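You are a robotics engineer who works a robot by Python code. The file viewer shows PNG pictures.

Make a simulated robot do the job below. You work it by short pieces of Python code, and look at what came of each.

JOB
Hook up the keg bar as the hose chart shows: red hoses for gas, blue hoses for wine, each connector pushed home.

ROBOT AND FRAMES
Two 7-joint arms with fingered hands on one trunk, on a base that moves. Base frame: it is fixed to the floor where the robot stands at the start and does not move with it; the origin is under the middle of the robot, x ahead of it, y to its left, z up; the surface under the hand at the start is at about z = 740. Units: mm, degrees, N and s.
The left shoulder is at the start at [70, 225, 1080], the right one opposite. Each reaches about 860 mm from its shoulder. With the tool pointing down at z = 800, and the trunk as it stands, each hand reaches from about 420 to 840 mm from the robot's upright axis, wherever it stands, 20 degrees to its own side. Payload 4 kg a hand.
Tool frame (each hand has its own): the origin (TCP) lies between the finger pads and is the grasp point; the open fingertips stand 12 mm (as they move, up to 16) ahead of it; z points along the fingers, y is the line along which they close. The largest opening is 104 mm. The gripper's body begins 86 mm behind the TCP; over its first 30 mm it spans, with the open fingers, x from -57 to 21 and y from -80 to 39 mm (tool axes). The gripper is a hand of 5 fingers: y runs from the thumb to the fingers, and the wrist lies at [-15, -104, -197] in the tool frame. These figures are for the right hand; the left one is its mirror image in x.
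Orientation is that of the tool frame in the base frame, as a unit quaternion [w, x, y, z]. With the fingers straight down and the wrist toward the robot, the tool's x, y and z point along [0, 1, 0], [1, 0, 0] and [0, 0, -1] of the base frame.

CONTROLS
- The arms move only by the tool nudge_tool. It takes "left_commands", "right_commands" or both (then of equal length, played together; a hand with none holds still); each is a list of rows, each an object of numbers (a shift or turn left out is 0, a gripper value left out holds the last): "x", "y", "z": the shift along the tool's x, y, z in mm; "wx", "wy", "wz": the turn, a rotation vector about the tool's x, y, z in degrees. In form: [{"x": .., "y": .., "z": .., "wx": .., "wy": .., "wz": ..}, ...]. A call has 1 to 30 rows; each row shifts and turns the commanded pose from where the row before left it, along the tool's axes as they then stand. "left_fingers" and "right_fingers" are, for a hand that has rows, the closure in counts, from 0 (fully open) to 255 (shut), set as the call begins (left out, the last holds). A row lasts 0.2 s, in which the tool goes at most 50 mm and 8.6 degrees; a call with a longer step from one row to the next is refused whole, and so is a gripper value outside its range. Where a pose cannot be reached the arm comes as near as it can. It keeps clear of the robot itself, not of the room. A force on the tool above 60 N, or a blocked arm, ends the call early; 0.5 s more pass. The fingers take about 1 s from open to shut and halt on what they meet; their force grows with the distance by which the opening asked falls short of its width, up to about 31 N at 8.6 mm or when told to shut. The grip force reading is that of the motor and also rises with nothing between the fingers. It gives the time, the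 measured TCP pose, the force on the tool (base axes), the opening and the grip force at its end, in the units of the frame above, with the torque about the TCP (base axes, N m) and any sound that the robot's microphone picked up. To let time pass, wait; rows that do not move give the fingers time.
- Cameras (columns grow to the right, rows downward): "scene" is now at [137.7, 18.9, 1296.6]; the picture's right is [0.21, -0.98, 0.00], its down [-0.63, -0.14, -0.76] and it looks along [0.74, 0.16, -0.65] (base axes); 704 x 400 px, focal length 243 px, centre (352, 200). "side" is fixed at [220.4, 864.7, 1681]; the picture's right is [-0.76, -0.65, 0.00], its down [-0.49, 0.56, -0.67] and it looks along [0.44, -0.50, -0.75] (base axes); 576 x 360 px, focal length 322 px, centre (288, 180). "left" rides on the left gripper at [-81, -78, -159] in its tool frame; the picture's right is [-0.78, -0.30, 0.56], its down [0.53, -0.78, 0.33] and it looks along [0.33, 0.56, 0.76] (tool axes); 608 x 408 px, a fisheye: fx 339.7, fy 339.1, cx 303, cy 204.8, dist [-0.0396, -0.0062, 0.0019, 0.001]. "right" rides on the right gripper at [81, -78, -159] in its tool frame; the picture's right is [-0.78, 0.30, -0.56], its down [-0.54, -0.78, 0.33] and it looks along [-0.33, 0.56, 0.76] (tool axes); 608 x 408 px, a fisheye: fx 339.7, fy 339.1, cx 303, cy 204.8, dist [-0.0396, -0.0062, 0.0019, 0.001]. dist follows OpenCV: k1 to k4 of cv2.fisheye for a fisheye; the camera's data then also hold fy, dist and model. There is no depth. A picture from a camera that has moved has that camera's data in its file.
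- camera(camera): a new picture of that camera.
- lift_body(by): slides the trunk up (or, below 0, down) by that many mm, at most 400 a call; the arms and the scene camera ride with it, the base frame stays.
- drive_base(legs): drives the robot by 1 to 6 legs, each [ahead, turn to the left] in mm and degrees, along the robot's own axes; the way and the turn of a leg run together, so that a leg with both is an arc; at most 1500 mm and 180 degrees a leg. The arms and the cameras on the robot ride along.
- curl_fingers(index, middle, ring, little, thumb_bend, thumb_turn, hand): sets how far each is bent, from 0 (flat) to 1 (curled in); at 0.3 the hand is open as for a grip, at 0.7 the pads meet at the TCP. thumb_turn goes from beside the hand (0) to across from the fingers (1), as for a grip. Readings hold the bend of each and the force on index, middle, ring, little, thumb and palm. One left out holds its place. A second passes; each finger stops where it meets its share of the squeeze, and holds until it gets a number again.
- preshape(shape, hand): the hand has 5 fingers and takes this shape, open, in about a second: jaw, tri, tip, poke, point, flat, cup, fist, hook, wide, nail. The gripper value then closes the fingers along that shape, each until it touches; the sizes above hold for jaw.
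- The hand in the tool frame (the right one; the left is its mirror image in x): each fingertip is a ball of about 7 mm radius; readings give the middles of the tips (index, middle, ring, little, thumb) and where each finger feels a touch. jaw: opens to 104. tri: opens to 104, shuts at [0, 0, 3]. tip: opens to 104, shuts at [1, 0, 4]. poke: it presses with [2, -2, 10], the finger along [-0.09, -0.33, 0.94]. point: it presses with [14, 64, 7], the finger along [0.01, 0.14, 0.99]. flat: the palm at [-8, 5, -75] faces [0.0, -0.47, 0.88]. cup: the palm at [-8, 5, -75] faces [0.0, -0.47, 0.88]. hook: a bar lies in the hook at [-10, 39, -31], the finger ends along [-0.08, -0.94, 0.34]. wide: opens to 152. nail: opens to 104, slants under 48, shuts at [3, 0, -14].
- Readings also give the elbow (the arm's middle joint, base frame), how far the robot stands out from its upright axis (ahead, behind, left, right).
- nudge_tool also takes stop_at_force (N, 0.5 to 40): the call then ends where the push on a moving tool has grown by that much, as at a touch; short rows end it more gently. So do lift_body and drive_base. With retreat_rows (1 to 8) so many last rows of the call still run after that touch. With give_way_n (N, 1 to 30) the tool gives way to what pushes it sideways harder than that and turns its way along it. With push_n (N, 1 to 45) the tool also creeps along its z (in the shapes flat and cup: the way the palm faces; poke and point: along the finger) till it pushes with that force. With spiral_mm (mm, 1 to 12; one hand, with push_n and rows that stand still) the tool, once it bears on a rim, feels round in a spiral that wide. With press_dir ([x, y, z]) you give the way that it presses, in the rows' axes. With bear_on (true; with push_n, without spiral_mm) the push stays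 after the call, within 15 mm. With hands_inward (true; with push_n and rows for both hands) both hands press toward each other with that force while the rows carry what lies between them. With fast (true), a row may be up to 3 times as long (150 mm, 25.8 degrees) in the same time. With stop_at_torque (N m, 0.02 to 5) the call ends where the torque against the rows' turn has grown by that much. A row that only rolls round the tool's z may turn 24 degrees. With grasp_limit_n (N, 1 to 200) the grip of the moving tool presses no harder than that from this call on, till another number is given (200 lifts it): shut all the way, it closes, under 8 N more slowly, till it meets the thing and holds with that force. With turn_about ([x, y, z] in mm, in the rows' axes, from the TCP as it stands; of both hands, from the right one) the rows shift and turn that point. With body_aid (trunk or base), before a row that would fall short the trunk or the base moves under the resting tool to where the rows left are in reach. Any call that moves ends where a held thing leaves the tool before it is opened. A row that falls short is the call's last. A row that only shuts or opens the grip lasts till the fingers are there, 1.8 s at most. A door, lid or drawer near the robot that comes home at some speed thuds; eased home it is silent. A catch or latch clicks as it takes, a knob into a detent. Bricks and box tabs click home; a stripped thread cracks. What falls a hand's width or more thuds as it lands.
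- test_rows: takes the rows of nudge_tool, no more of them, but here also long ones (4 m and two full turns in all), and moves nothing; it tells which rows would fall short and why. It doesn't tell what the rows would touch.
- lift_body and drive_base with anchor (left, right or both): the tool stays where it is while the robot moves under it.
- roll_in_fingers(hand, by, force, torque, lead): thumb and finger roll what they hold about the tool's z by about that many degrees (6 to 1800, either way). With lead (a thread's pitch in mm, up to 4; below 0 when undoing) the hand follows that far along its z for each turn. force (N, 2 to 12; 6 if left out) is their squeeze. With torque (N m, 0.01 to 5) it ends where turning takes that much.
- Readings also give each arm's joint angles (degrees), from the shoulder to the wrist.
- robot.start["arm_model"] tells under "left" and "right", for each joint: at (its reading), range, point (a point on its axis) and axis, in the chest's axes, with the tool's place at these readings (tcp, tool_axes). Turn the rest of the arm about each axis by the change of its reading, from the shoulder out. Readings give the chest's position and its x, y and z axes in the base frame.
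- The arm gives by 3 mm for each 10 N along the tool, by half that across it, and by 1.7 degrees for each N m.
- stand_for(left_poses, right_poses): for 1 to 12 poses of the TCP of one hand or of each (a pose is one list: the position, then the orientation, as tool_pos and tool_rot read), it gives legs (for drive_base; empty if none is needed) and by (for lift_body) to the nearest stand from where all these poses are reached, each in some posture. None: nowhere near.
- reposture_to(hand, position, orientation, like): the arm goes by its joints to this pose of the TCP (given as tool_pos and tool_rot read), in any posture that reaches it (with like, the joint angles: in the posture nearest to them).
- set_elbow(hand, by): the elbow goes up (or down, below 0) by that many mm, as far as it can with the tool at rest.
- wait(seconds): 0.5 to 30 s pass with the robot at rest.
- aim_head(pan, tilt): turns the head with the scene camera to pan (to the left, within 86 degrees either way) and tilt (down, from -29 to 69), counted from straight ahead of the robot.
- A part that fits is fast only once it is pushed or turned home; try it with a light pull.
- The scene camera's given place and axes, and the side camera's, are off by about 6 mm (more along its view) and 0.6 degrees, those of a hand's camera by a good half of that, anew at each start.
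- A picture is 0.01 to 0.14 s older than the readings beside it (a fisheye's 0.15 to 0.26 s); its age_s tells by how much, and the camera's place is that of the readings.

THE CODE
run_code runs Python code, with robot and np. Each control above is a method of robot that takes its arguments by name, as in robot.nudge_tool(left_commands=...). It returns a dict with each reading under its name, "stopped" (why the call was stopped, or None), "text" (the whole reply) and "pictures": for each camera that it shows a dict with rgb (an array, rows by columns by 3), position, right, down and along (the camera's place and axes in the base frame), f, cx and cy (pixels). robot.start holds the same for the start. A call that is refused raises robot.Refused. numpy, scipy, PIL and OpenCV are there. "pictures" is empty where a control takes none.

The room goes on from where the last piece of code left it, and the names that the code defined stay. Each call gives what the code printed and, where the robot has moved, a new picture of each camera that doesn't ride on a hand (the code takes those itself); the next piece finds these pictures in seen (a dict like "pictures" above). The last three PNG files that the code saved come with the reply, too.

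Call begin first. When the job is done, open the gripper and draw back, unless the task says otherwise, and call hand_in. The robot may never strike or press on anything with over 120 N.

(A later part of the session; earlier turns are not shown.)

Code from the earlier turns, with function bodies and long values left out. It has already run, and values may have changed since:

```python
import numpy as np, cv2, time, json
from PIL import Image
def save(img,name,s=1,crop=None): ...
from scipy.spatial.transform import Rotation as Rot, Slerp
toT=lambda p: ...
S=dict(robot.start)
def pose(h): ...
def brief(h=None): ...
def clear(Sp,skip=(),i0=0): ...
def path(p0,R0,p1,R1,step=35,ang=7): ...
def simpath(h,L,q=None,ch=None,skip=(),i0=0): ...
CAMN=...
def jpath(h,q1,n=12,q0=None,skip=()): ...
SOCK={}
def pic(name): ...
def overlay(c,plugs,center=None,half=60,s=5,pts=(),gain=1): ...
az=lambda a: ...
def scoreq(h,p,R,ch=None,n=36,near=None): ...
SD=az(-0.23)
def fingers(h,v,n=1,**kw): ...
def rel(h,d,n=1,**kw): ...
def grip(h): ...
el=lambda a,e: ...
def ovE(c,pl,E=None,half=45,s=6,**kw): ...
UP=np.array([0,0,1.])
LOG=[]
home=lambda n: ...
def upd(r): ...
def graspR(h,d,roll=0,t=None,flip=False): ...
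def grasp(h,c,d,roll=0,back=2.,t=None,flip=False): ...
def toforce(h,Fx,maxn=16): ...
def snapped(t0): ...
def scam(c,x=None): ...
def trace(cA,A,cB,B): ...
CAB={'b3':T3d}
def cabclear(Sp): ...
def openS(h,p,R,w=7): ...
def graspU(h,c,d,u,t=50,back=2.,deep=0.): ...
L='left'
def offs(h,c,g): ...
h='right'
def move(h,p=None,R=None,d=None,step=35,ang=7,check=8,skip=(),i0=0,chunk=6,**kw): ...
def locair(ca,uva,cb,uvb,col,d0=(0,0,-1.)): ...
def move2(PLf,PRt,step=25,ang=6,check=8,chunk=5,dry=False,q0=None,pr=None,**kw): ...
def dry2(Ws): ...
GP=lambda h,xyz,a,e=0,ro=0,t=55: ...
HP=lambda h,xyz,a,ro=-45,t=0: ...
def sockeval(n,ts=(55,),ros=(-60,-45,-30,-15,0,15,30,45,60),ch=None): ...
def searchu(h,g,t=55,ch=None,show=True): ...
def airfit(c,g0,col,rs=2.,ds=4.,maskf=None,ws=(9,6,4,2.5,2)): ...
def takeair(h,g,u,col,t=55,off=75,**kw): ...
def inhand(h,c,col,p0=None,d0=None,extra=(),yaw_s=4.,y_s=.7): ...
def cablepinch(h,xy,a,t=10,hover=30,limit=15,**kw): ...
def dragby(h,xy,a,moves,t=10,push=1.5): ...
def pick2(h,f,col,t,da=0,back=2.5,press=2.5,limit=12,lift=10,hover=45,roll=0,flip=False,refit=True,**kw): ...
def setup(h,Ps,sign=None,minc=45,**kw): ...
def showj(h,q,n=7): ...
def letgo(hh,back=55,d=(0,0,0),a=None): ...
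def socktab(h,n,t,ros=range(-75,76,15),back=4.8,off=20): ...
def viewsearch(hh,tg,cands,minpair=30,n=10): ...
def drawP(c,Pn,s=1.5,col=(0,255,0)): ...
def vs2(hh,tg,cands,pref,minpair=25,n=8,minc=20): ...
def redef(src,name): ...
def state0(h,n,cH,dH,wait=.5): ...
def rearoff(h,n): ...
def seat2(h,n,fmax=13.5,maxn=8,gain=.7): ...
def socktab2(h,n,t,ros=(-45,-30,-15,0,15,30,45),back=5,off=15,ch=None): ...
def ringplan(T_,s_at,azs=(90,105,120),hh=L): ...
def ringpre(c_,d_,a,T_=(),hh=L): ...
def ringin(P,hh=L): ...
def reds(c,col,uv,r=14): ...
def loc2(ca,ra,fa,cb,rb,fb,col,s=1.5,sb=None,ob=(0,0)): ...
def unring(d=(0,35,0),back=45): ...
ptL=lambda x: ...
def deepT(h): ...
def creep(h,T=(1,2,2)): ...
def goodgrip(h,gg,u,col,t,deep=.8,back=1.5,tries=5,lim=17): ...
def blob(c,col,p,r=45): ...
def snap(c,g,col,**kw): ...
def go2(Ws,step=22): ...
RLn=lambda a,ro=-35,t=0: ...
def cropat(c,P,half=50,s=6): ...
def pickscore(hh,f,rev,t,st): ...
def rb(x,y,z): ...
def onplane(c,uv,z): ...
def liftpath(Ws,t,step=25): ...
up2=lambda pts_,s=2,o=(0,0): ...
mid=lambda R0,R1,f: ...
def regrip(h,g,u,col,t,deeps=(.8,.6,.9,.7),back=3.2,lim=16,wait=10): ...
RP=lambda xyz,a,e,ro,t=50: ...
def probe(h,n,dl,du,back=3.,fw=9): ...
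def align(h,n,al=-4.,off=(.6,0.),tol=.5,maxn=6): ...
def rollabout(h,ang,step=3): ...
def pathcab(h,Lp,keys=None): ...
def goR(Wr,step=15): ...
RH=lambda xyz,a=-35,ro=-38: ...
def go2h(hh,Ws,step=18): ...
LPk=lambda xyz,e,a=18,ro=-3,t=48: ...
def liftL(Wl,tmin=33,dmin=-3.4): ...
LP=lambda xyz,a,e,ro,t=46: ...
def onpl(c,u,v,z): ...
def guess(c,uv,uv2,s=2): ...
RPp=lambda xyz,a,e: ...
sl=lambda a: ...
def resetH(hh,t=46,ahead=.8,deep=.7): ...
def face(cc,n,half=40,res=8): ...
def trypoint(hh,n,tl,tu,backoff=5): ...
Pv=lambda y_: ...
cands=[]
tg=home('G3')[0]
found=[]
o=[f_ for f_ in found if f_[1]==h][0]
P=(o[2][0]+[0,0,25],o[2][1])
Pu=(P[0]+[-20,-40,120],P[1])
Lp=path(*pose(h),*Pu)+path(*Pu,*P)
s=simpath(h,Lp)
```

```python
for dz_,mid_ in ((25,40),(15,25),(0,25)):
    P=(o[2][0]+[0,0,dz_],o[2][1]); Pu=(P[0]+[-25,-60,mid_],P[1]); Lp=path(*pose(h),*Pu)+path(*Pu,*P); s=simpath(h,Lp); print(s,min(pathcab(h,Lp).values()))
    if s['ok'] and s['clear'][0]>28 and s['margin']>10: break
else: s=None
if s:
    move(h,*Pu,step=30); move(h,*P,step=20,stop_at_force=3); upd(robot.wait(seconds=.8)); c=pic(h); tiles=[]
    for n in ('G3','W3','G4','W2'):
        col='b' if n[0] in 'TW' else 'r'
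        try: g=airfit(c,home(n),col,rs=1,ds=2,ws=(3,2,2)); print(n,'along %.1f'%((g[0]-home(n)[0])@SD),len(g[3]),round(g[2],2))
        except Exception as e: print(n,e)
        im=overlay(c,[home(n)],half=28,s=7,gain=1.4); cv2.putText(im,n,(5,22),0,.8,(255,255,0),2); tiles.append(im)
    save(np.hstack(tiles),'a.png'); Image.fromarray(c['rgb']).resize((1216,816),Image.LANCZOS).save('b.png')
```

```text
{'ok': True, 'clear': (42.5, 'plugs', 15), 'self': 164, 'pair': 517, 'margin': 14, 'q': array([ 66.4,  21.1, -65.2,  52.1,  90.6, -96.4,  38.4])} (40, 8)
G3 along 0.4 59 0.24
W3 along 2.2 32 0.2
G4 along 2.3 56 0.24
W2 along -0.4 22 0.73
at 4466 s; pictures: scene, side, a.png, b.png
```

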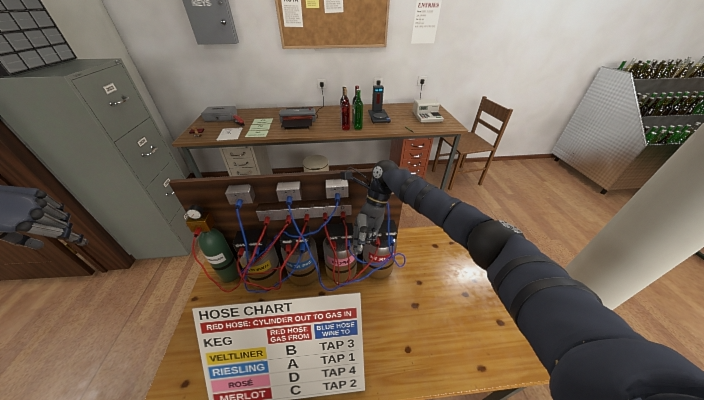

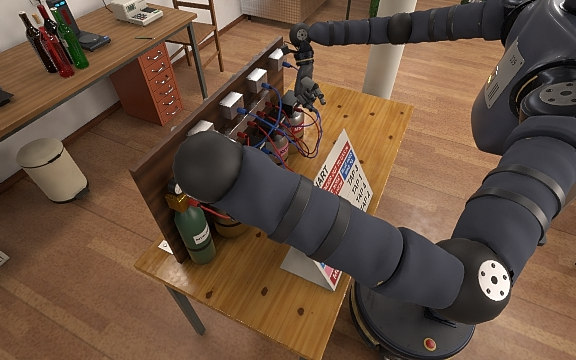

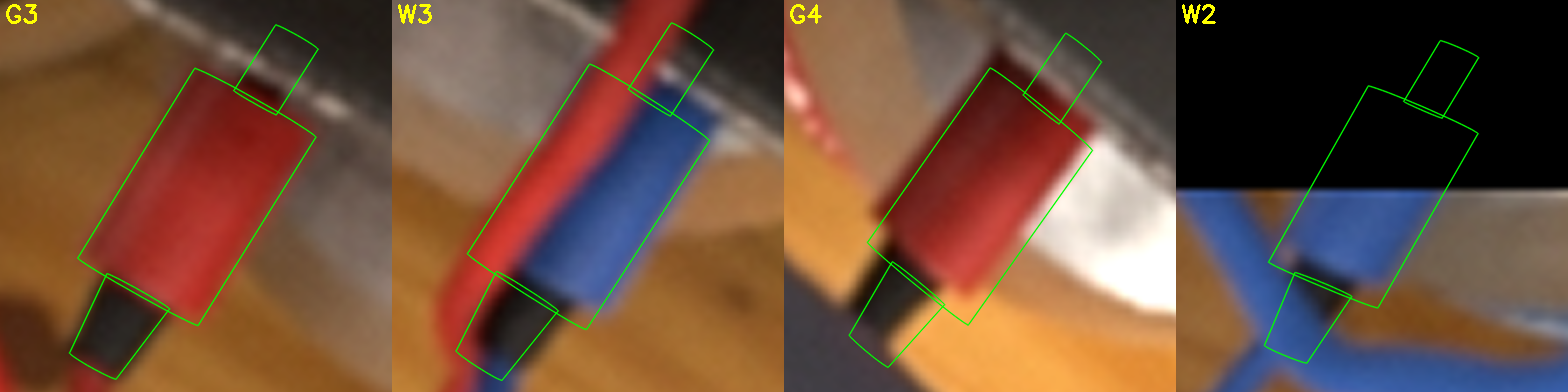

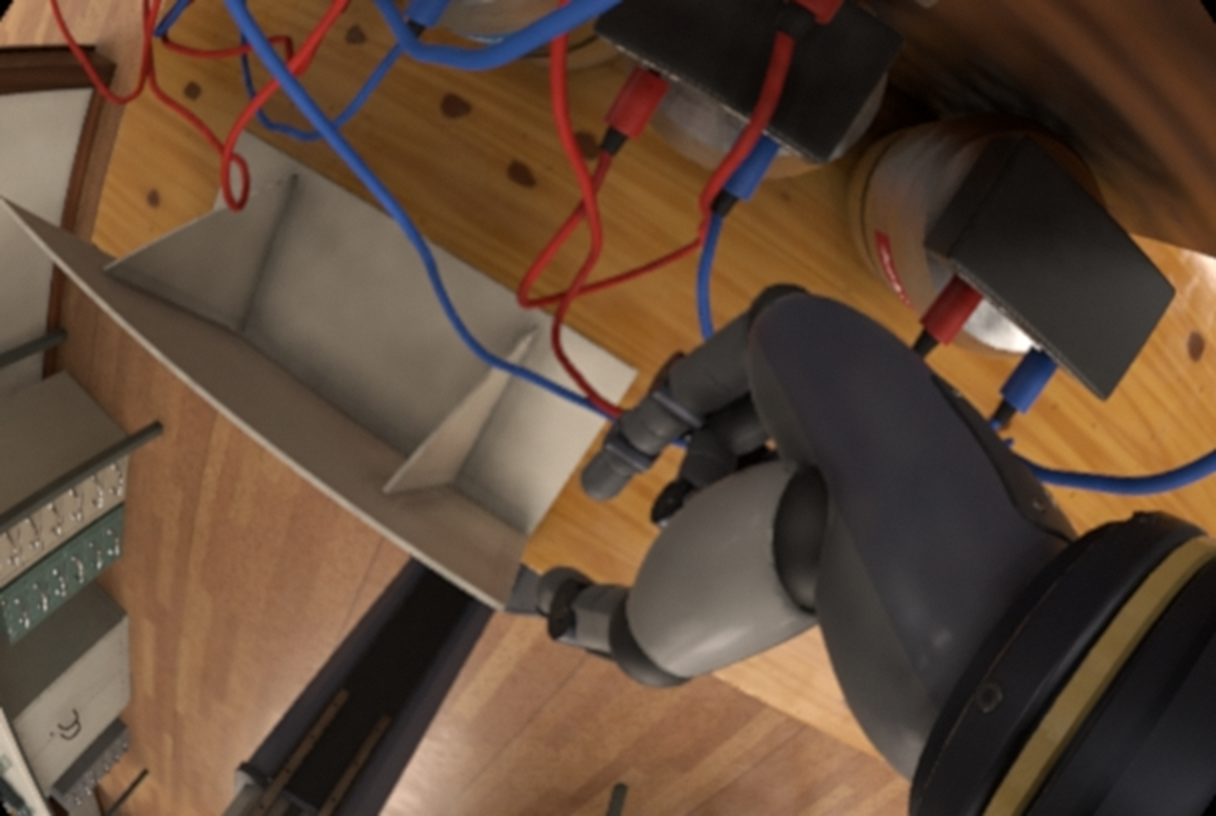

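```python
cG=c
save(drawP(c,list(CAB['r3'])+list(CAB['r4'])+list(CAB['b3'])),'a.png')
for t in (35,45):
    socktab2(h,'G3',t,ros=(-30,-15,0,15,30,45),back=3)
socktab2(L,'G3',40,ros=(-45,-30,-15,0,15,30),back=3)
print(CAB['r3'][::4].round().astype(int).tolist()); print(CAB['r4'][::3].round().astype(int).tolist())
```

```text
G3 35 -30 (-3.5, 'plugs', 10) cab r4 -6 5 score 45
G3 35 -15 (0.9, 'plugs', 10) cab r4 -9 6 score 45
G3 35 0 (8.9, 'plugs', 10) cab r4 -6 7 score 45
G3 35 15 (14.3, 'plugs', 2) cab r3 5 1 score 44
G3 35 30 (14.3, 'plugs', 2) cab b1 -2 13 score 37
G3 35 45 (9.1, 'heads', 7) cab b1 -2 13 score 27
G3 45 -30 (-1.3, 'plugs', 10) cab r4 -9 5 score 45
G3 45 -15 (1.9, 'plugs', 10) cab r4 -8 6 score 45
G3 45 0 (-1.0, 'chart', 18) cab r4 0 7 score 45
G3 45 15 (10.3, 'chart', 18) cab r3 5 1 score 45
G3 45 30 (14.0, 'plugs', 2) cab r3 5 1 score 40
G3 45 45 (14.0, 'plugs', 2) cab r4 3 10 score 32
G3 40 -45 (3.2, 'chart', 18) cab r4 -6 5 score 3
G3 40 -30 (-10.6, 'chart', 18) cab r4 -3 7 score 22
G3 40 -15 (-10.5, 'chart', 18) cab r3 5 0 score 40
G3 40 0 (7.5, 'plugs', 2) cab r3 5 2 score 37
G3 40 15 (2.5, 'plugs', 2) cab r3 0 6 score 32
G3 40 30 (-5.6, 'plugs', 3) cab r3 -7 5 score 25
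[[811, 3, 963], [792, 1, 961], [774, 1, 960], [756, 1, 959], [740, 2, 952], [726, 2, 939], [726, -19, 890], [746, -29, 865], [770, -43, 861], [784, -47, 878], [793, -45, 903], [800, -43, 928], [807, -41, 951], [814, -39, 972], [823, -39, 989], [833, -41, 1006], [844, -42, 1019], [858, -40, 1031]]
[[883, 24, 1032], [855, 23, 1031], [833, 20, 1023], [813, 14, 1009], [796, 9, 994], [778, 4, 977], [762, 1, 957], [746, -1, 940], [725, -3, 923], [704, -13, 919], [688, -11, 948], [695, -36, 955], [704, -55, 968], [728, -86, 970], [760, -117, 966], [796, -136, 964]]
at 4466 s; pictures: a.png
```

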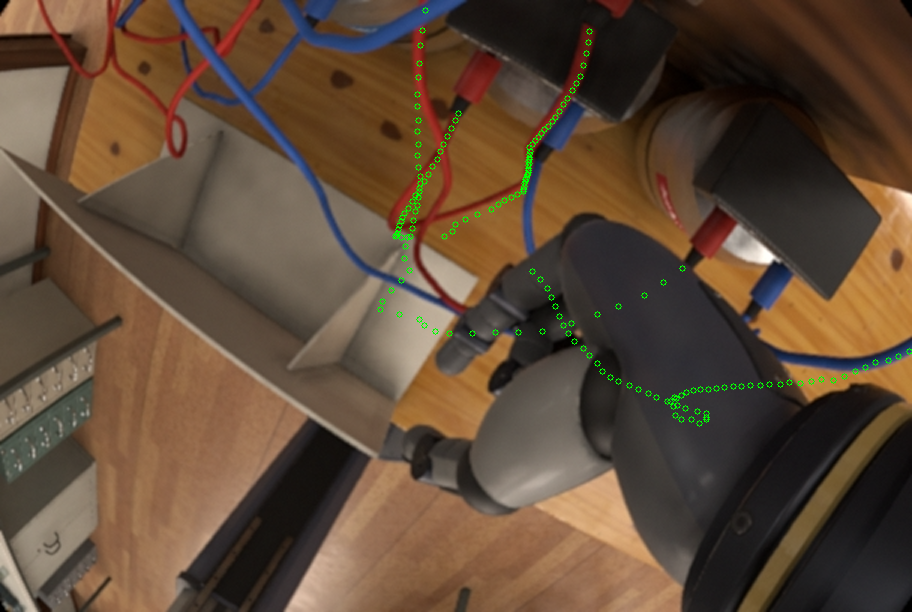

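```python
move(h,*Pu,step=25)
P=graspU(h,(720,-150,1130),(0,0,-1.),az(-65),t=44); s=simpath(h,path(*pose(h),*P)); print(s)
move(h,*P,step=30); upd(robot.wait(seconds=.8)); c=pic(h); cs=scam(pic('scene'))
Image.fromarray(c['rgb']).resize((1216,816),Image.LANCZOS).save('a.png')
Image.fromarray(cs['rgb'][170:310,240:430]).resize((1140,840),Image.LANCZOS).save('b.png')
save(drawP(c,list(CAB['b1'])+list(CAB['r4'])+list(CAB['r3'])),'c.png')
```

```text
{'ok': True, 'clear': (81.2, 'plugs', 9), 'self': 192, 'pair': 571, 'margin': 19, 'q': array([ 38.6,  56.3, -38.4,  95.5, 104.2, -55. ,  10.5])}
at 4471 s; pictures: scene, side, a.png, b.png, c.png
```

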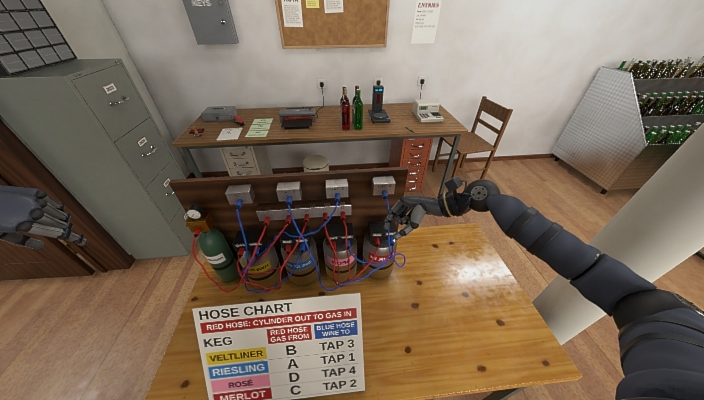

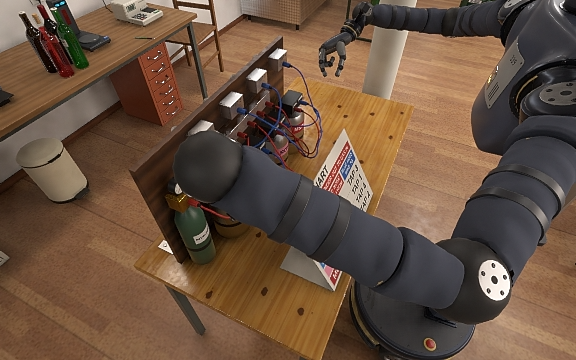

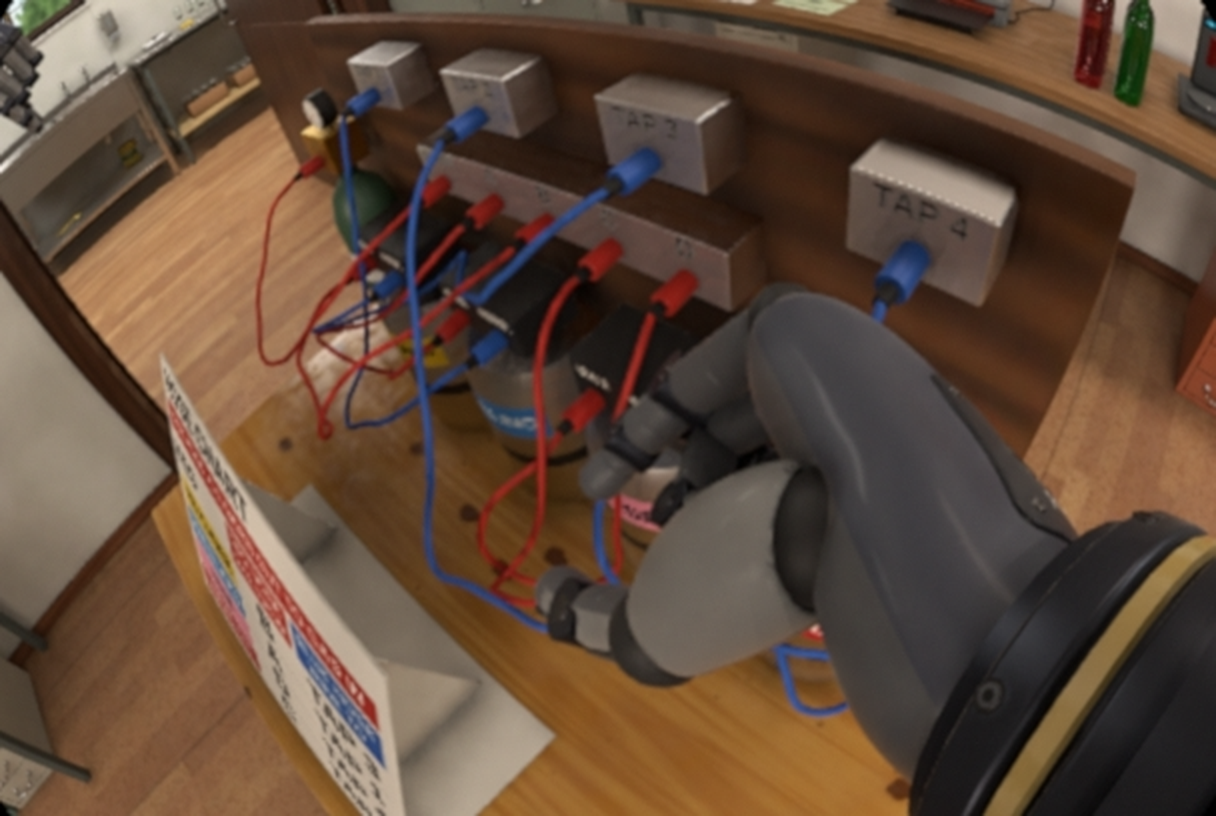

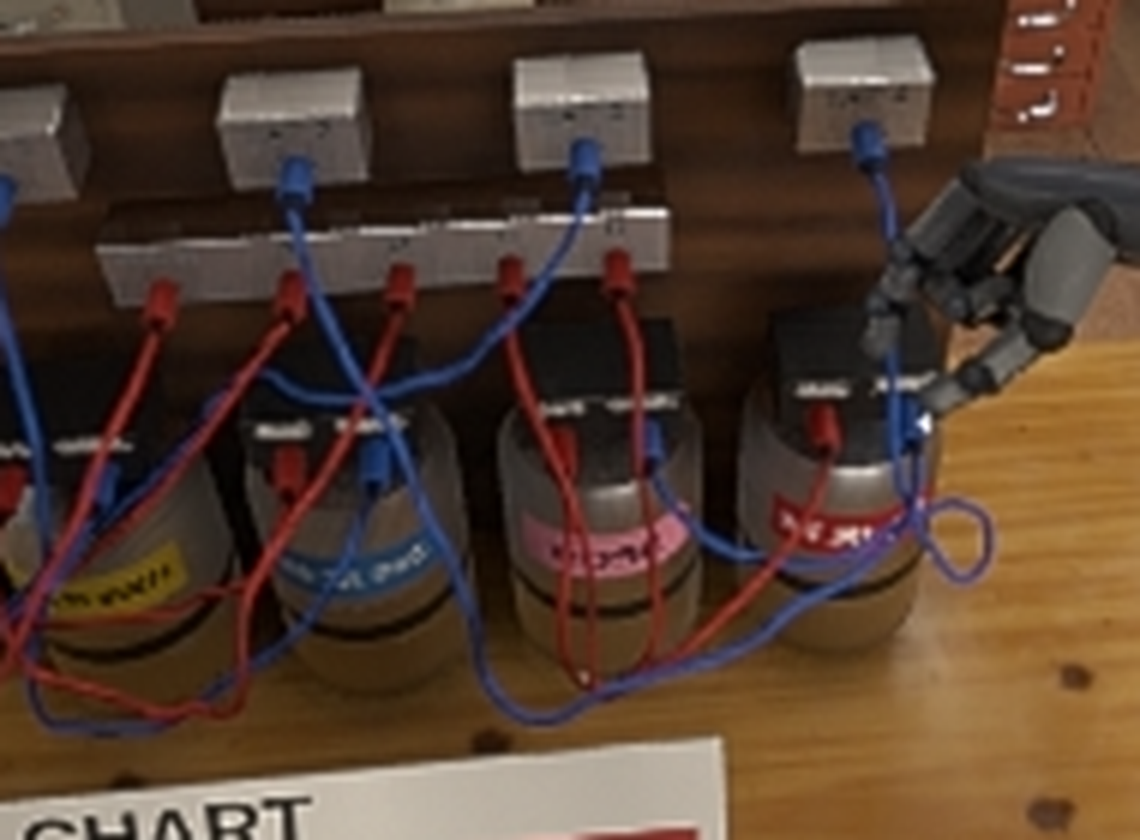

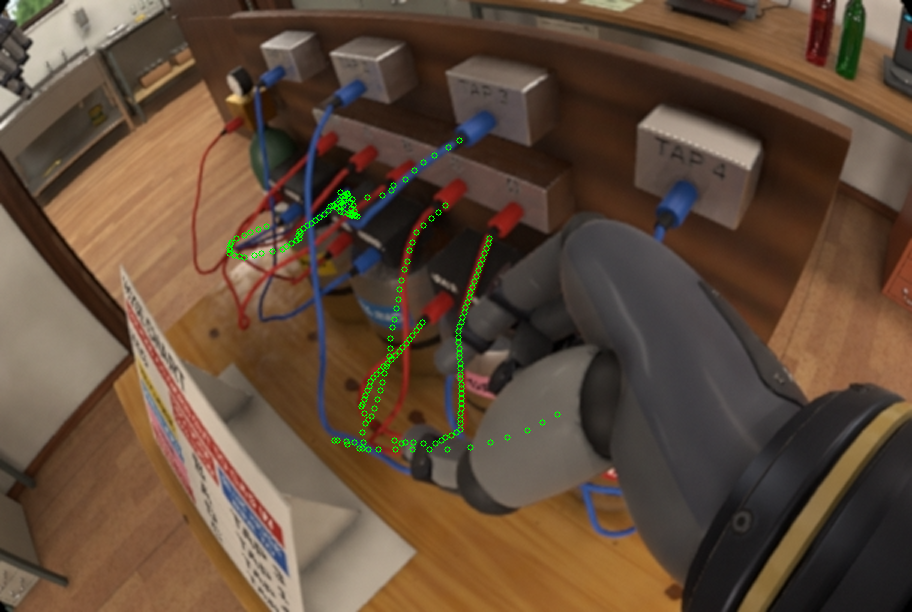

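```python
O=(240,170)
b4=trace(c,up2([(440,145),(418,200),(410,260),(420,350),(432,450),(430,540),(440,578),(490,598),(540,628)],2),cs,up2([(293,210),(320,300),(375,400),(440,540),(475,620),(490,690),(540,720),(600,695),(680,672)],6,O))
r4=trace(c,up2([(578,278),(548,325),(538,390),(542,460),(538,530),(500,585)],2),cs,up2([(511,305),(518,365),(560,465),(585,550),(592,640),(590,685)],6,O))
b1=trace(c,up2([(608,190),(550,235),(500,280),(478,300)],2),cs,up2([(585,190),(570,250),(520,320),(450,375),(380,398)],6,O))
for k,v in (('b4',b4),('r4',r4),('b1',b1)): print(k,v[::4].round().astype(int).tolist())
CAB['b4']=b4; CAB['r4']=np.vstack([r4,CAB['r4'][30:]]); CAB['b1']=np.vstack([b1,CAB['b1'][20:]])
res=[]
for hh in (h,L):
  for t in (30,38,46,55):
    for ro in range(-30,61,10):
        P=grasp(hh,home('G3')[0]-SD*2,SD,ro,t=t,back=3); A=openS(hh,*P,w=4); cc=cabclear(A); 
        cl1=clear(A,i0=2); m=sorted([(v[0],k,v[1]) for k,v in cc.items()])[:3]
        if cl1[0]>6: res.append((min(cl1[0],m[0][0]+10,m[1][0]+5),hh,t,ro,cl1,m))
res.sort(key=lambda o:-o[0])
for o_ in res[:12]: print(o_,round(scoreq(o_[1],*grasp(o_[1],home('G3')[0]-SD*2,SD,o_[3],t=o_[2],back=3),n=12)[0]))
```

```text
b4 [[868, 128, 1115], [850, 122, 1104], [832, 117, 1093], [817, 108, 1081], [803, 99, 1069], [793, 91, 1053], [782, 84, 1036], [773, 78, 1019], [763, 71, 1002], [752, 64, 985], [740, 57, 968], [726, 51, 953], [712, 48, 932], [698, 32, 925], [690, -1, 940], [698, -21, 937], [704, -40, 932], [711, -52, 919]]
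r4 [[871, 25, 1038], [852, 24, 1030], [834, 21, 1022], [820, 15, 1011], [806, 9, 999], [796, 3, 981], [786, -1, 962], [773, -5, 943], [761, -6, 916], [742, -6, 906], [722, -5, 900]]
b1 [[872, -18, 1116], [857, -13, 1111], [841, -9, 1109], [830, 1, 1099], [820, 14, 1086], [816, 40, 1063]]
(15, 'right', 46, 30, (17.8, 'plugs', 2), [(9, 'b1', 8), (10, 'b4', 4), (12, 'r4', 10)]) 40
(14, 'right', 46, 20, (16.8, 'chart', 18), [(7, 'b1', 8), (9, 'r3', 10), (13, 'b4', 4)]) 44
(13, 'right', 38, 30, (17.9, 'plugs', 2), [(3, 'b1', 8), (11, 'b4', 4), (12, 'r4', 10)]) 37
(12, 'right', 38, 40, (15.5, 'heads', 7), [(4, 'b1', 13), (7, 'r4', 10), (9, 'b4', 9)]) 31
(12, 'right', 46, 40, (17.8, 'plugs', 2), [(5, 'b4', 9), (7, 'r4', 10), (15, 'r3', 1)]) 35
(10, 'right', 38, 20, (17.9, 'plugs', 2), [(0, 'b1', 8), (10, 'r3', 10), (15, 'b4', 4)]) 42
(9.6, 'left', 38, -10, (9.6, 'chart', 18), [(0, 'b4', 15), (5, 'b1', 13), (5, 'r3', 2)]) 40
(9, 'right', 38, 10, (13.6, 'plugs', 10), [(4, 'r3', 10), (4, 'r4', 7), (6, 'b1', 8)]) 45
(8, 'right', 55, 50, (13.2, 'chart', 18), [(-2, 'b4', 9), (3, 'r4', 10), (15, 'r3', 1)]) 34
(7.9, 'right', 46, 10, (7.9, 'chart', 18), [(4, 'r3', 10), (9, 'r4', 7), (12, 'b1', 8)]) 45
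(7.4, 'right', 55, 40, (7.4, 'chart', 18), [(4, 'b4', 9), (8, 'r4', 10), (15, 'r3', 1)]) 38
(7, 'right', 30, 10, (14.3, 'plugs', 10), [(0, 'b1', 13), (2, 'r4', 7), (4, 'r3', 10)]) 44
at 4471 s; pictures: none, as the robot has not moved
```

```python
best=[]
for ro in (22,28,34):
  G=grasp(h,home('G3')[0]-SD*2,SD,ro,t=46,back=3)
  for a in range(120,241,10):
    for e_ in (20,30,40,50,60,70):
        v=el(a,e_); m=1e9; w=None
        for s_ in range(0,161,8):
            A=openS(h,G[0]+v*s_,G[1],w=4); cc=cabclear(A); k=min(cc,key=lambda k:cc[k][0]); cl1=clear(A,i0=2)
            if min(cc[k][0],cl1[0]-6)<m: m=min(cc[k][0],cl1[0]-6); w=(s_,k,cc[k],cl1)
        best.append((m,ro,a,e_,w))
best.sort(key=lambda o:-o[0])
for b in best[:8]: print(b)
```

```text
(7, 22, 170, 50, (0, 'b1', (7, 8), (17.8, 'plugs', 2)))
(7, 22, 180, 40, (0, 'b1', (7, 8), (17.8, 'plugs', 2)))
(7, 22, 180, 50, (0, 'b1', (7, 8), (17.8, 'plugs', 2)))
(7, 22, 190, 30, (0, 'b1', (7, 8), (17.8, 'plugs', 2)))
(6, 22, 180, 30, (48, 'b4', (6, 3), (40.1, 'plugs', 2)))
(6, 22, 190, 40, (40, 'r4', (6, 0), (30.7, 'plugs', 2)))
(6, 28, 180, 50, (16, 'b4', (6, 4), (20.4, 'plugs', 2)))
(6, 28, 190, 30, (40, 'r4', (6, 0), (28.2, 'plugs', 2)))
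at 4471 s; pictures: none, as the robot has not moved
```

```python
G=grasp(h,home('G3')[0]-SD*2,SD,24,t=46,back=3); v=el(180,45)
Ps=[(np.array([700,-60,1170.]),G[1]),(G[0]+v*160,G[1]),G]
s=simpath(h,path(*pose(h),*Ps[0])+path(*Ps[0],*Ps[1])+path(*Ps[1],*G),i0=2); print(s,min(pathcab(h,path(*pose(h),*Ps[0])+path(*Ps[0],*Ps[1])).values()))
if s['ok'] and s['margin']>12:
    fingers(h,190,3); move(h,*Ps[0],step=30); move(h,*Ps[1],step=25)
    r=move(h,G[0]+v*60,G[1],step=10,stop_at_force=3,check=None); print(r['stopped'])
    upd(robot.wait(seconds=.7)); c=pic(h); Image.fromarray(c['rgb']).resize((1216,816),Image.LANCZOS).save('a.png')
    g0=(home('G3')[0]-SD*2,SD); g=airfit(c,g0,'r',rs=1.5,ds=2,ws=(4,3,2,2)); print(g[0]-g0[0],g[1],g[2],len(g[3])); save(ovE(c,g[:2],g[3],half=60,s=6),'b.png'); brief()
```

```text
{'ok': True, 'clear': (14.7, 'plugs', 2), 'self': 145, 'pair': 420, 'margin': 19, 'q': array([ 56.7,  20. , -80.4,  77.2,  31.6, -48. , -39.6])} (74, 7)
None
[-0.6 -0.  -1. ] [ 1.  0. -0.] 0.40197652843195913 43
left p [ 646.5  500.2 1256.7] F [0.3 0.  0. ] gap 59.3 ff [0.1, 0.1, 0.0, 0.1, 0.1, 0.0] q [66, 68, -39, 73, 112, -101, -91] el [ 328.  544. 1328.]
right p [ 784.6    5.5 1004.9] F [ 0.3  0.1 -0.1] gap 26.4 ff [0.1, 0.0, 0.0, 0.0, 0.0, 0.0] q [57, 24, -79, 92, 30, -58, -35] el [ 531. -313. 1203.]
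at 4484 s; pictures: scene, side, a.png, b.png
```

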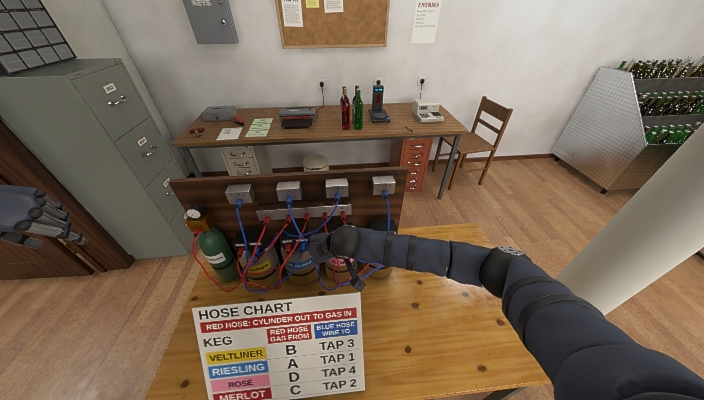

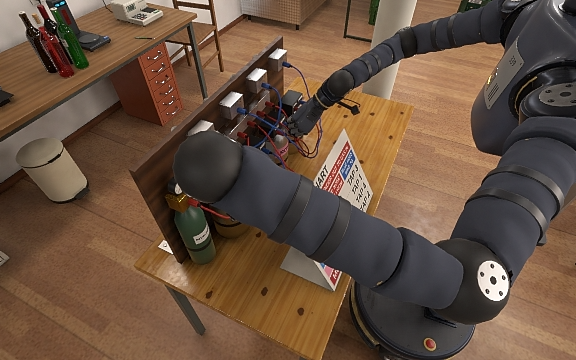

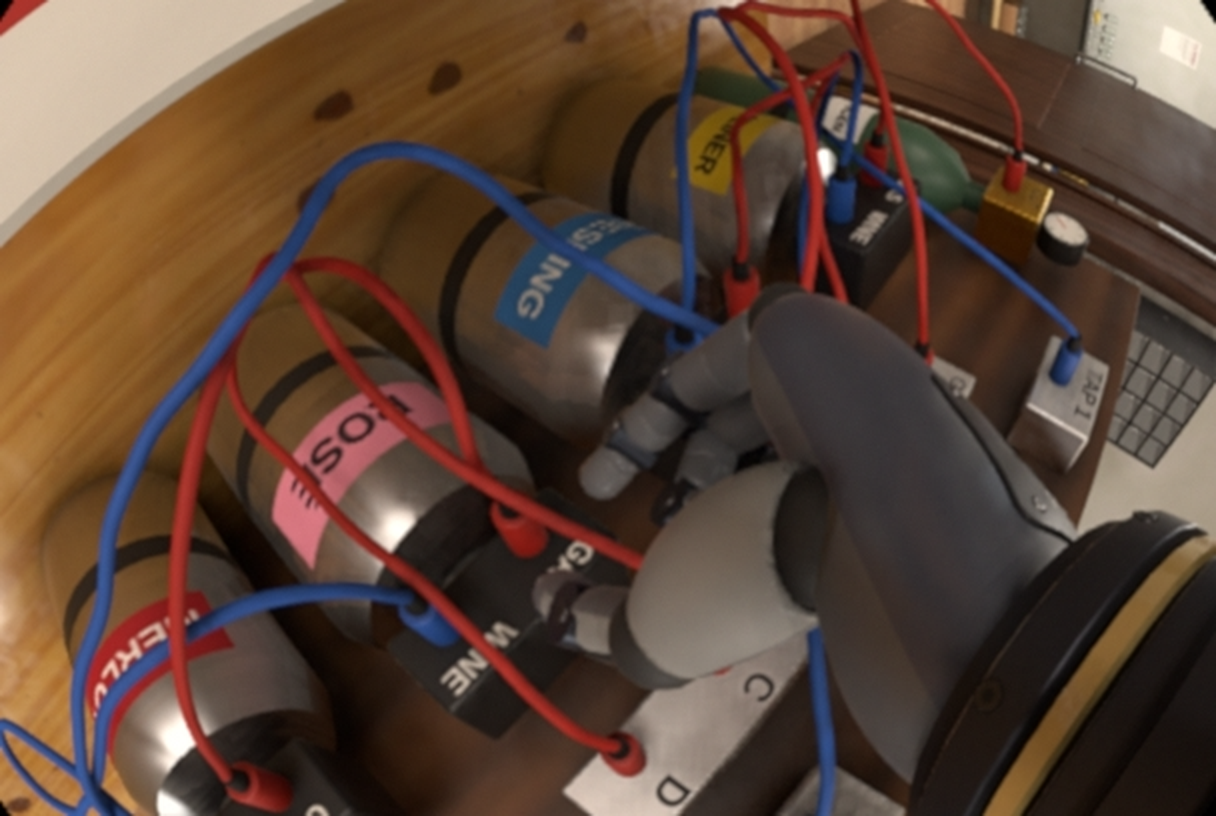

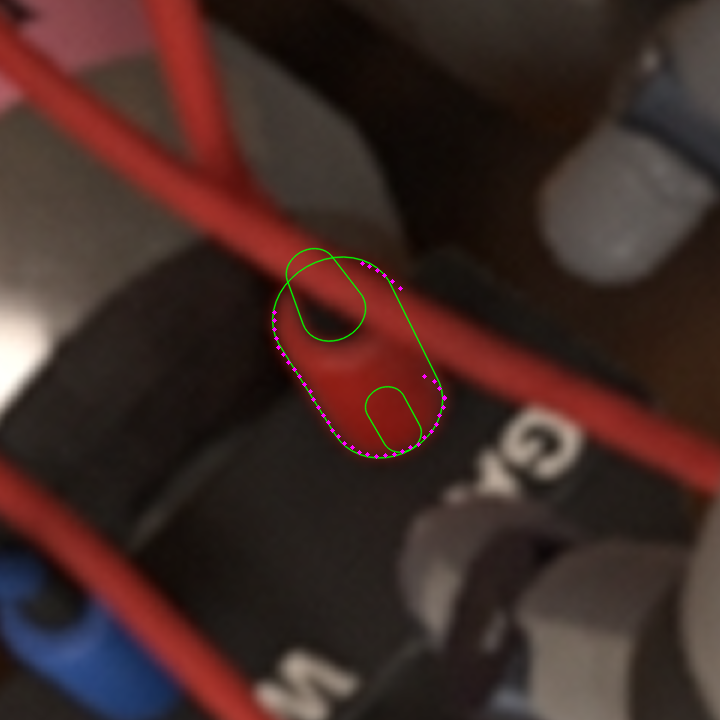

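```python
gG=(g0[0]+np.array([0,0,-1.]),SD); G=grasp(h,gG[0],SD,24,t=46,back=3)
r=move(h,G[0]+v*18,G[1],step=7,stop_at_force=3,check=None); print(r['stopped'],S['right_finger forces'])
upd(robot.wait(seconds=.6)); c1=pic(h); g1=airfit(c1,gG,'r',rs=1.5,ds=2,ws=(4,3,2,2)); print(g1[0]-gG[0],g1[2],len(g1[3]))
if not r['stopped']:
    r=move(h,*G,step=4,stop_at_force=3,check=None); print(r['stopped'],S['right_finger forces'])
upd(robot.wait(seconds=.6)); c2=pic(h); g2=airfit(c2,gG,'r',rs=1.5,ds=2,ws=(4,3,2,2)); print(g2[0]-gG[0],g2[2],len(g2[3]),offs(h,c2,g2))
save(np.hstack([ovE(c1,g1[:2],g1[3],half=60,s=5),ovE(c2,g2[:2],g2[3],half=60,s=5)]),'a.png')
```

```text
None [0.0, 0.0, 0.1, 0.0, 0.0, 0.0]
[-0.1  0.6  0.1] 0.3609424968441352 49
None [0.0, 0.1, 0.0, 0.1, 0.1, 0.0]
[-0.1  0.4  0.1] 0.594405521819527 50 {'t': 46.5, 'yaw': 0.8, 'ahead': 3.2, 'deep': 0.2, 'y': -0.9}
at 4488 s; pictures: scene, side, a.png
```

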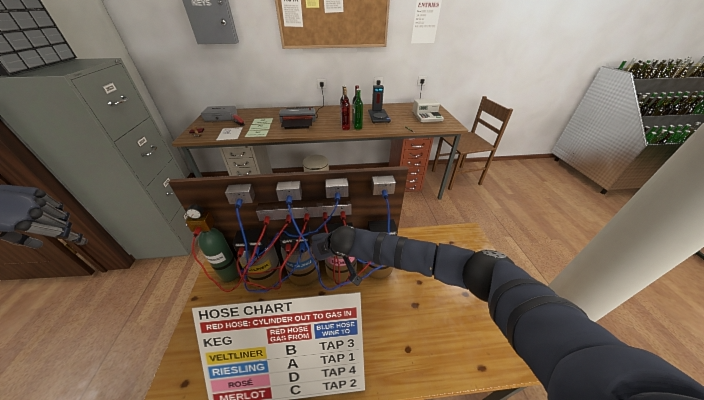

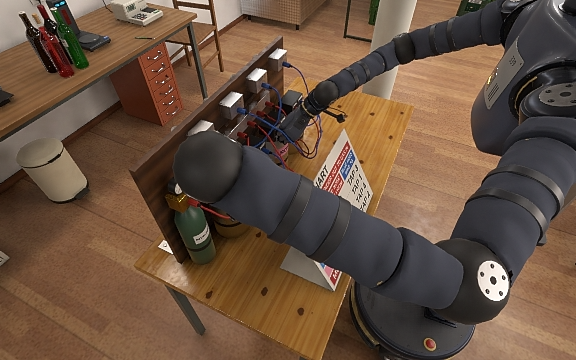

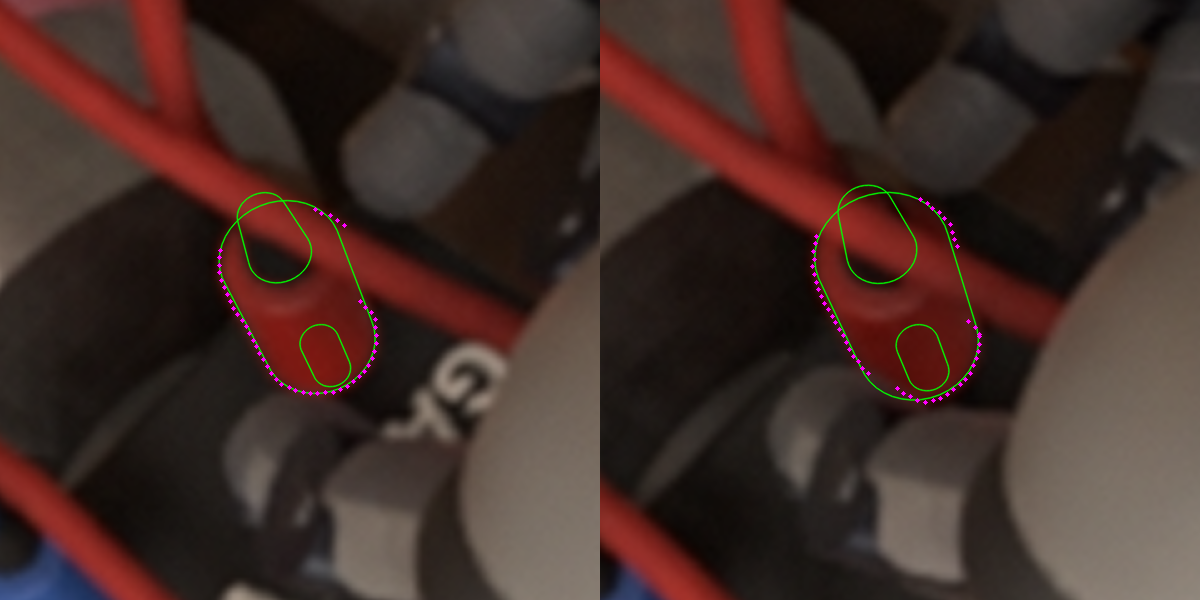

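```python
t0=S['t']; fingers(h,255,8,grasp_limit_n=12); fingers(h,255,2,grasp_limit_n=16); grip(h); print(toT(S['right_force']))
print(toforce(h,0),pose(h)[0])
for Fx in (-4,-7,-10,-12.5,-14.5):
    F=toforce(h,Fx,maxn=5); upd(robot.wait(seconds=.5)); print(Fx,toT(S['right_force']),pose(h)[0],S['right_finger_gap'],S['right_finger forces'][0],snapped(t0))
    if snapped(t0): break
c3=pic(h); save(np.hstack([overlay(c2,[gG],half=60,s=5),overlay(c3,[gG],half=60,s=5)]),'a.png')
```

```text
right t 4491.7 gap 7.1 [15.3, 0.0, 0.1, 0.1, 14.9, 0.0] tips [[1.7, 10.0, 4.5], [-7.8, -1.9, -58.4], [0.2, -13.5, 2.6]] touch [[1.0, 6.4, 3.2], None, None, None, [1.9, -8.9, 2.4]]
[ 0.2  0.5 -0.2]
[ 0.2  0.5 -0.2] [825.6   6.8 962.3]
-4 [-3.2 -0.3  0.6] [824.9   6.6 962.6] 7.3 15.4 False
-7 [-6.9 -0.8  1.8] [825.7   7.8 961.6] 7.4 15.9 False
-10 [-8.8  0.5  0.1] [828.7   7.5 962. ] 7.5 16.5 False
-12.5 [-11.9   0.4   0.5] [829.6   7.9 961.5] 7.5 16.8 False
-14.5 [-12.7   0.8   0.1] [828.8   7.5 962. ] 8.0 17.4 False
at 4503 s; pictures: scene, side, a.png
```

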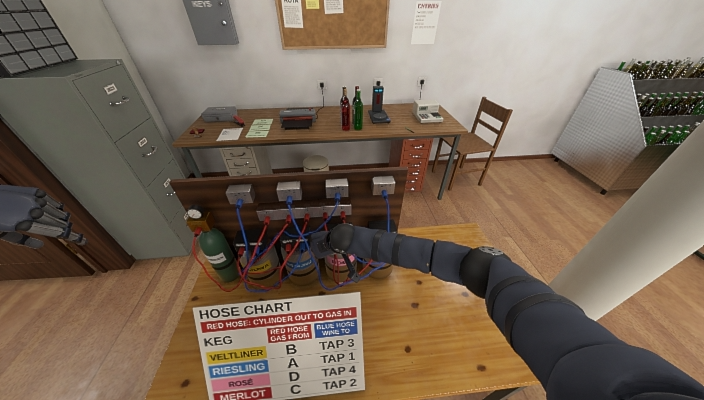

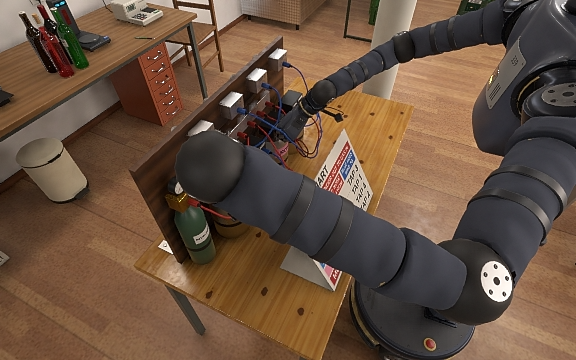

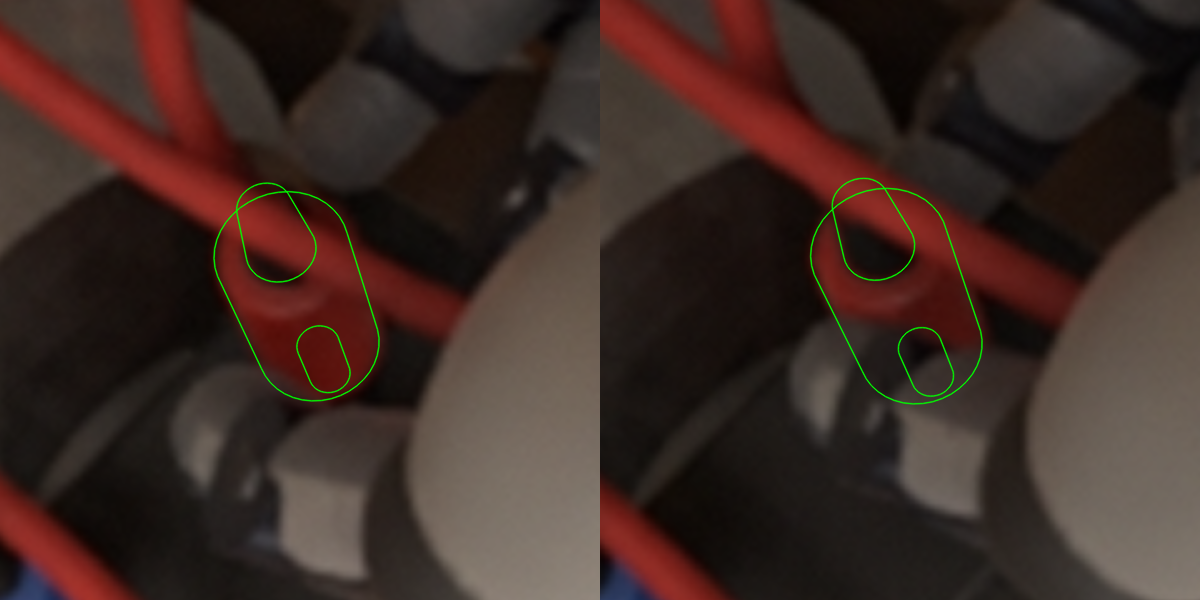

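```python
for k in range(3):
    F=toT(S['right_force'])
    if -F[0]>16.3 or snapped(t0): break
    rel(h,SD*1.6,2); upd(robot.wait(seconds=.5)); print(toT(S['right_force']),pose(h)[0],S['right_finger_gap'],S['right_finger forces'][0],snapped(t0))
print(toforce(h,0)); upd(robot.wait(seconds=.6)); print(toT(S['right_force']),pose(h)[0])
fingers(h,190,4); upd(robot.wait(seconds=.7)); c4=pic(h); g4=airfit(c4,gG,'r',rs=1.5,ds=2,ws=(4,3,2,2)); print(g4[0]-gG[0],g4[2],len(g4[3]),offs(h,c4,g4),LOG[-2:])
save(np.hstack([overlay(c2,[gG],half=40,s=8),overlay(c4,[gG],half=40,s=8)]),'a.png')
```

```text
[-14.9   1.2  -0.3] [829.1   7.5 962. ] 8.0 17.6 False
[-17.9   0.4  -0.5] [829.5   7.6 962.3] 8.1 18.2 False
[ 0.1  1.5 -0.4]
[-0.3  2.9 -0.5] [828.    6.6 961.7]
[ 0.2 -0.3  0.3] 0.349492253581715 56 {'t': 45.8, 'yaw': 0.6, 'ahead': -1.0, 'deep': -0.3, 'y': -0.5} [(4311.8, ['heard: snap']), (4413.9, ['heard: snap'])]
at 4511 s; pictures: scene, side, a.png
```

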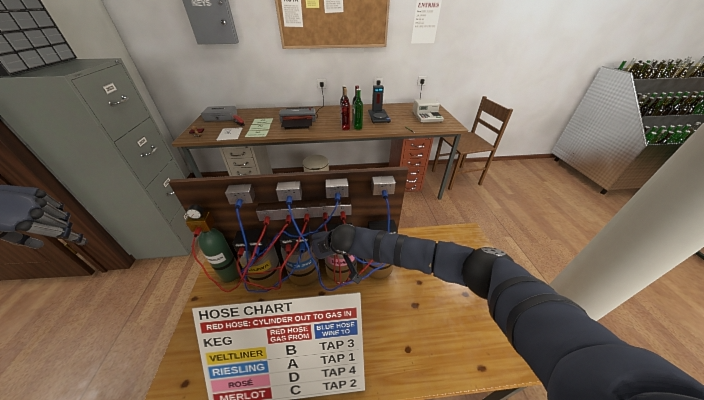

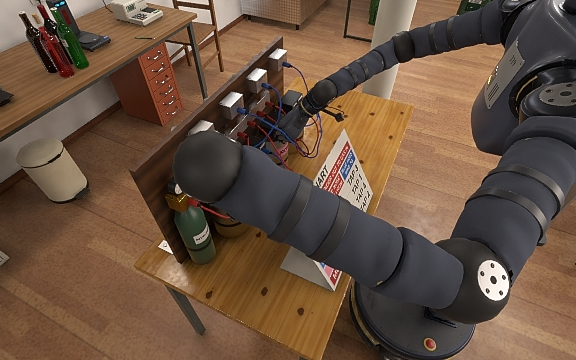

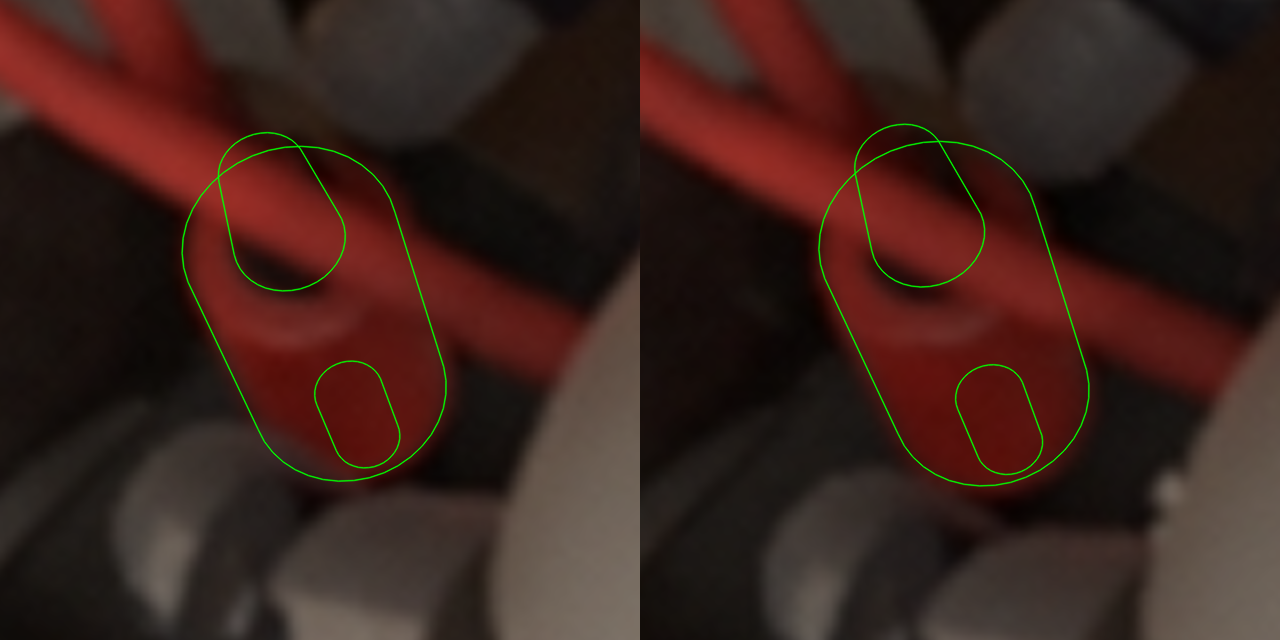

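```python
r=move(h,G[0]+v*60,G[1],step=6,stop_at_force=3,check=None); print(r['stopped'])
if not r['stopped']:
    r=move(h,G[0]+v*160,G[1],step=15,stop_at_force=3,check=None); print(r['stopped'])
if not r['stopped']:
    Pt=(o[2][0]+[0,0,25],o[2][1]); Pu=(Pt[0]+[-25,-60,40],Pt[1]); Pm=(np.array([700,-60,1130.]),G[1])
    Lp=path(*pose(h),*Pm)+path(*Pm,*Pu)+path(*Pu,*Pt); s=simpath(h,Lp); print(s,min(pathcab(h,Lp).values()))
    if s['ok'] and s['clear'][0]>28 and s['margin']>8:
        move(h,*Pm,step=25); move(h,*Pu,step=30); move(h,*Pt,step=20,stop_at_force=3); upd(robot.wait(seconds=.8)); c=pic(h); tiles=[]
        for n in ('G3','W3','G4','W4'):
            col='b' if n[0] in 'TW' else 'r'
            try: g=airfit(c,home(n),col,rs=1,ds=2,ws=(3,2,2)); print(n,'along %.1f'%((g[0]-home(n)[0])@SD),len(g[3]),round(g[2],2))
            except Exception as e: print(n,e)
            im=overlay(c,[home(n)],half=28,s=7,gain=1.4); cv2.putText(im,n,(5,22),0,.8,(255,255,0),2); tiles.append(im)
        save(np.hstack(tiles),'a.png'); Image.fromarray(c['rgb']).resize((1216,816),Image.LANCZOS).save('b.png')
```

```text
None
None
{'ok': True, 'clear': (42.4, 'plugs', 15), 'self': 150, 'pair': 433, 'margin': 5, 'q': array([  60.3,   17.4,  -48.7,   52.5,   76.1, -103.6,   37.9])} (40, 8)
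at 4519 s; pictures: scene, side
```

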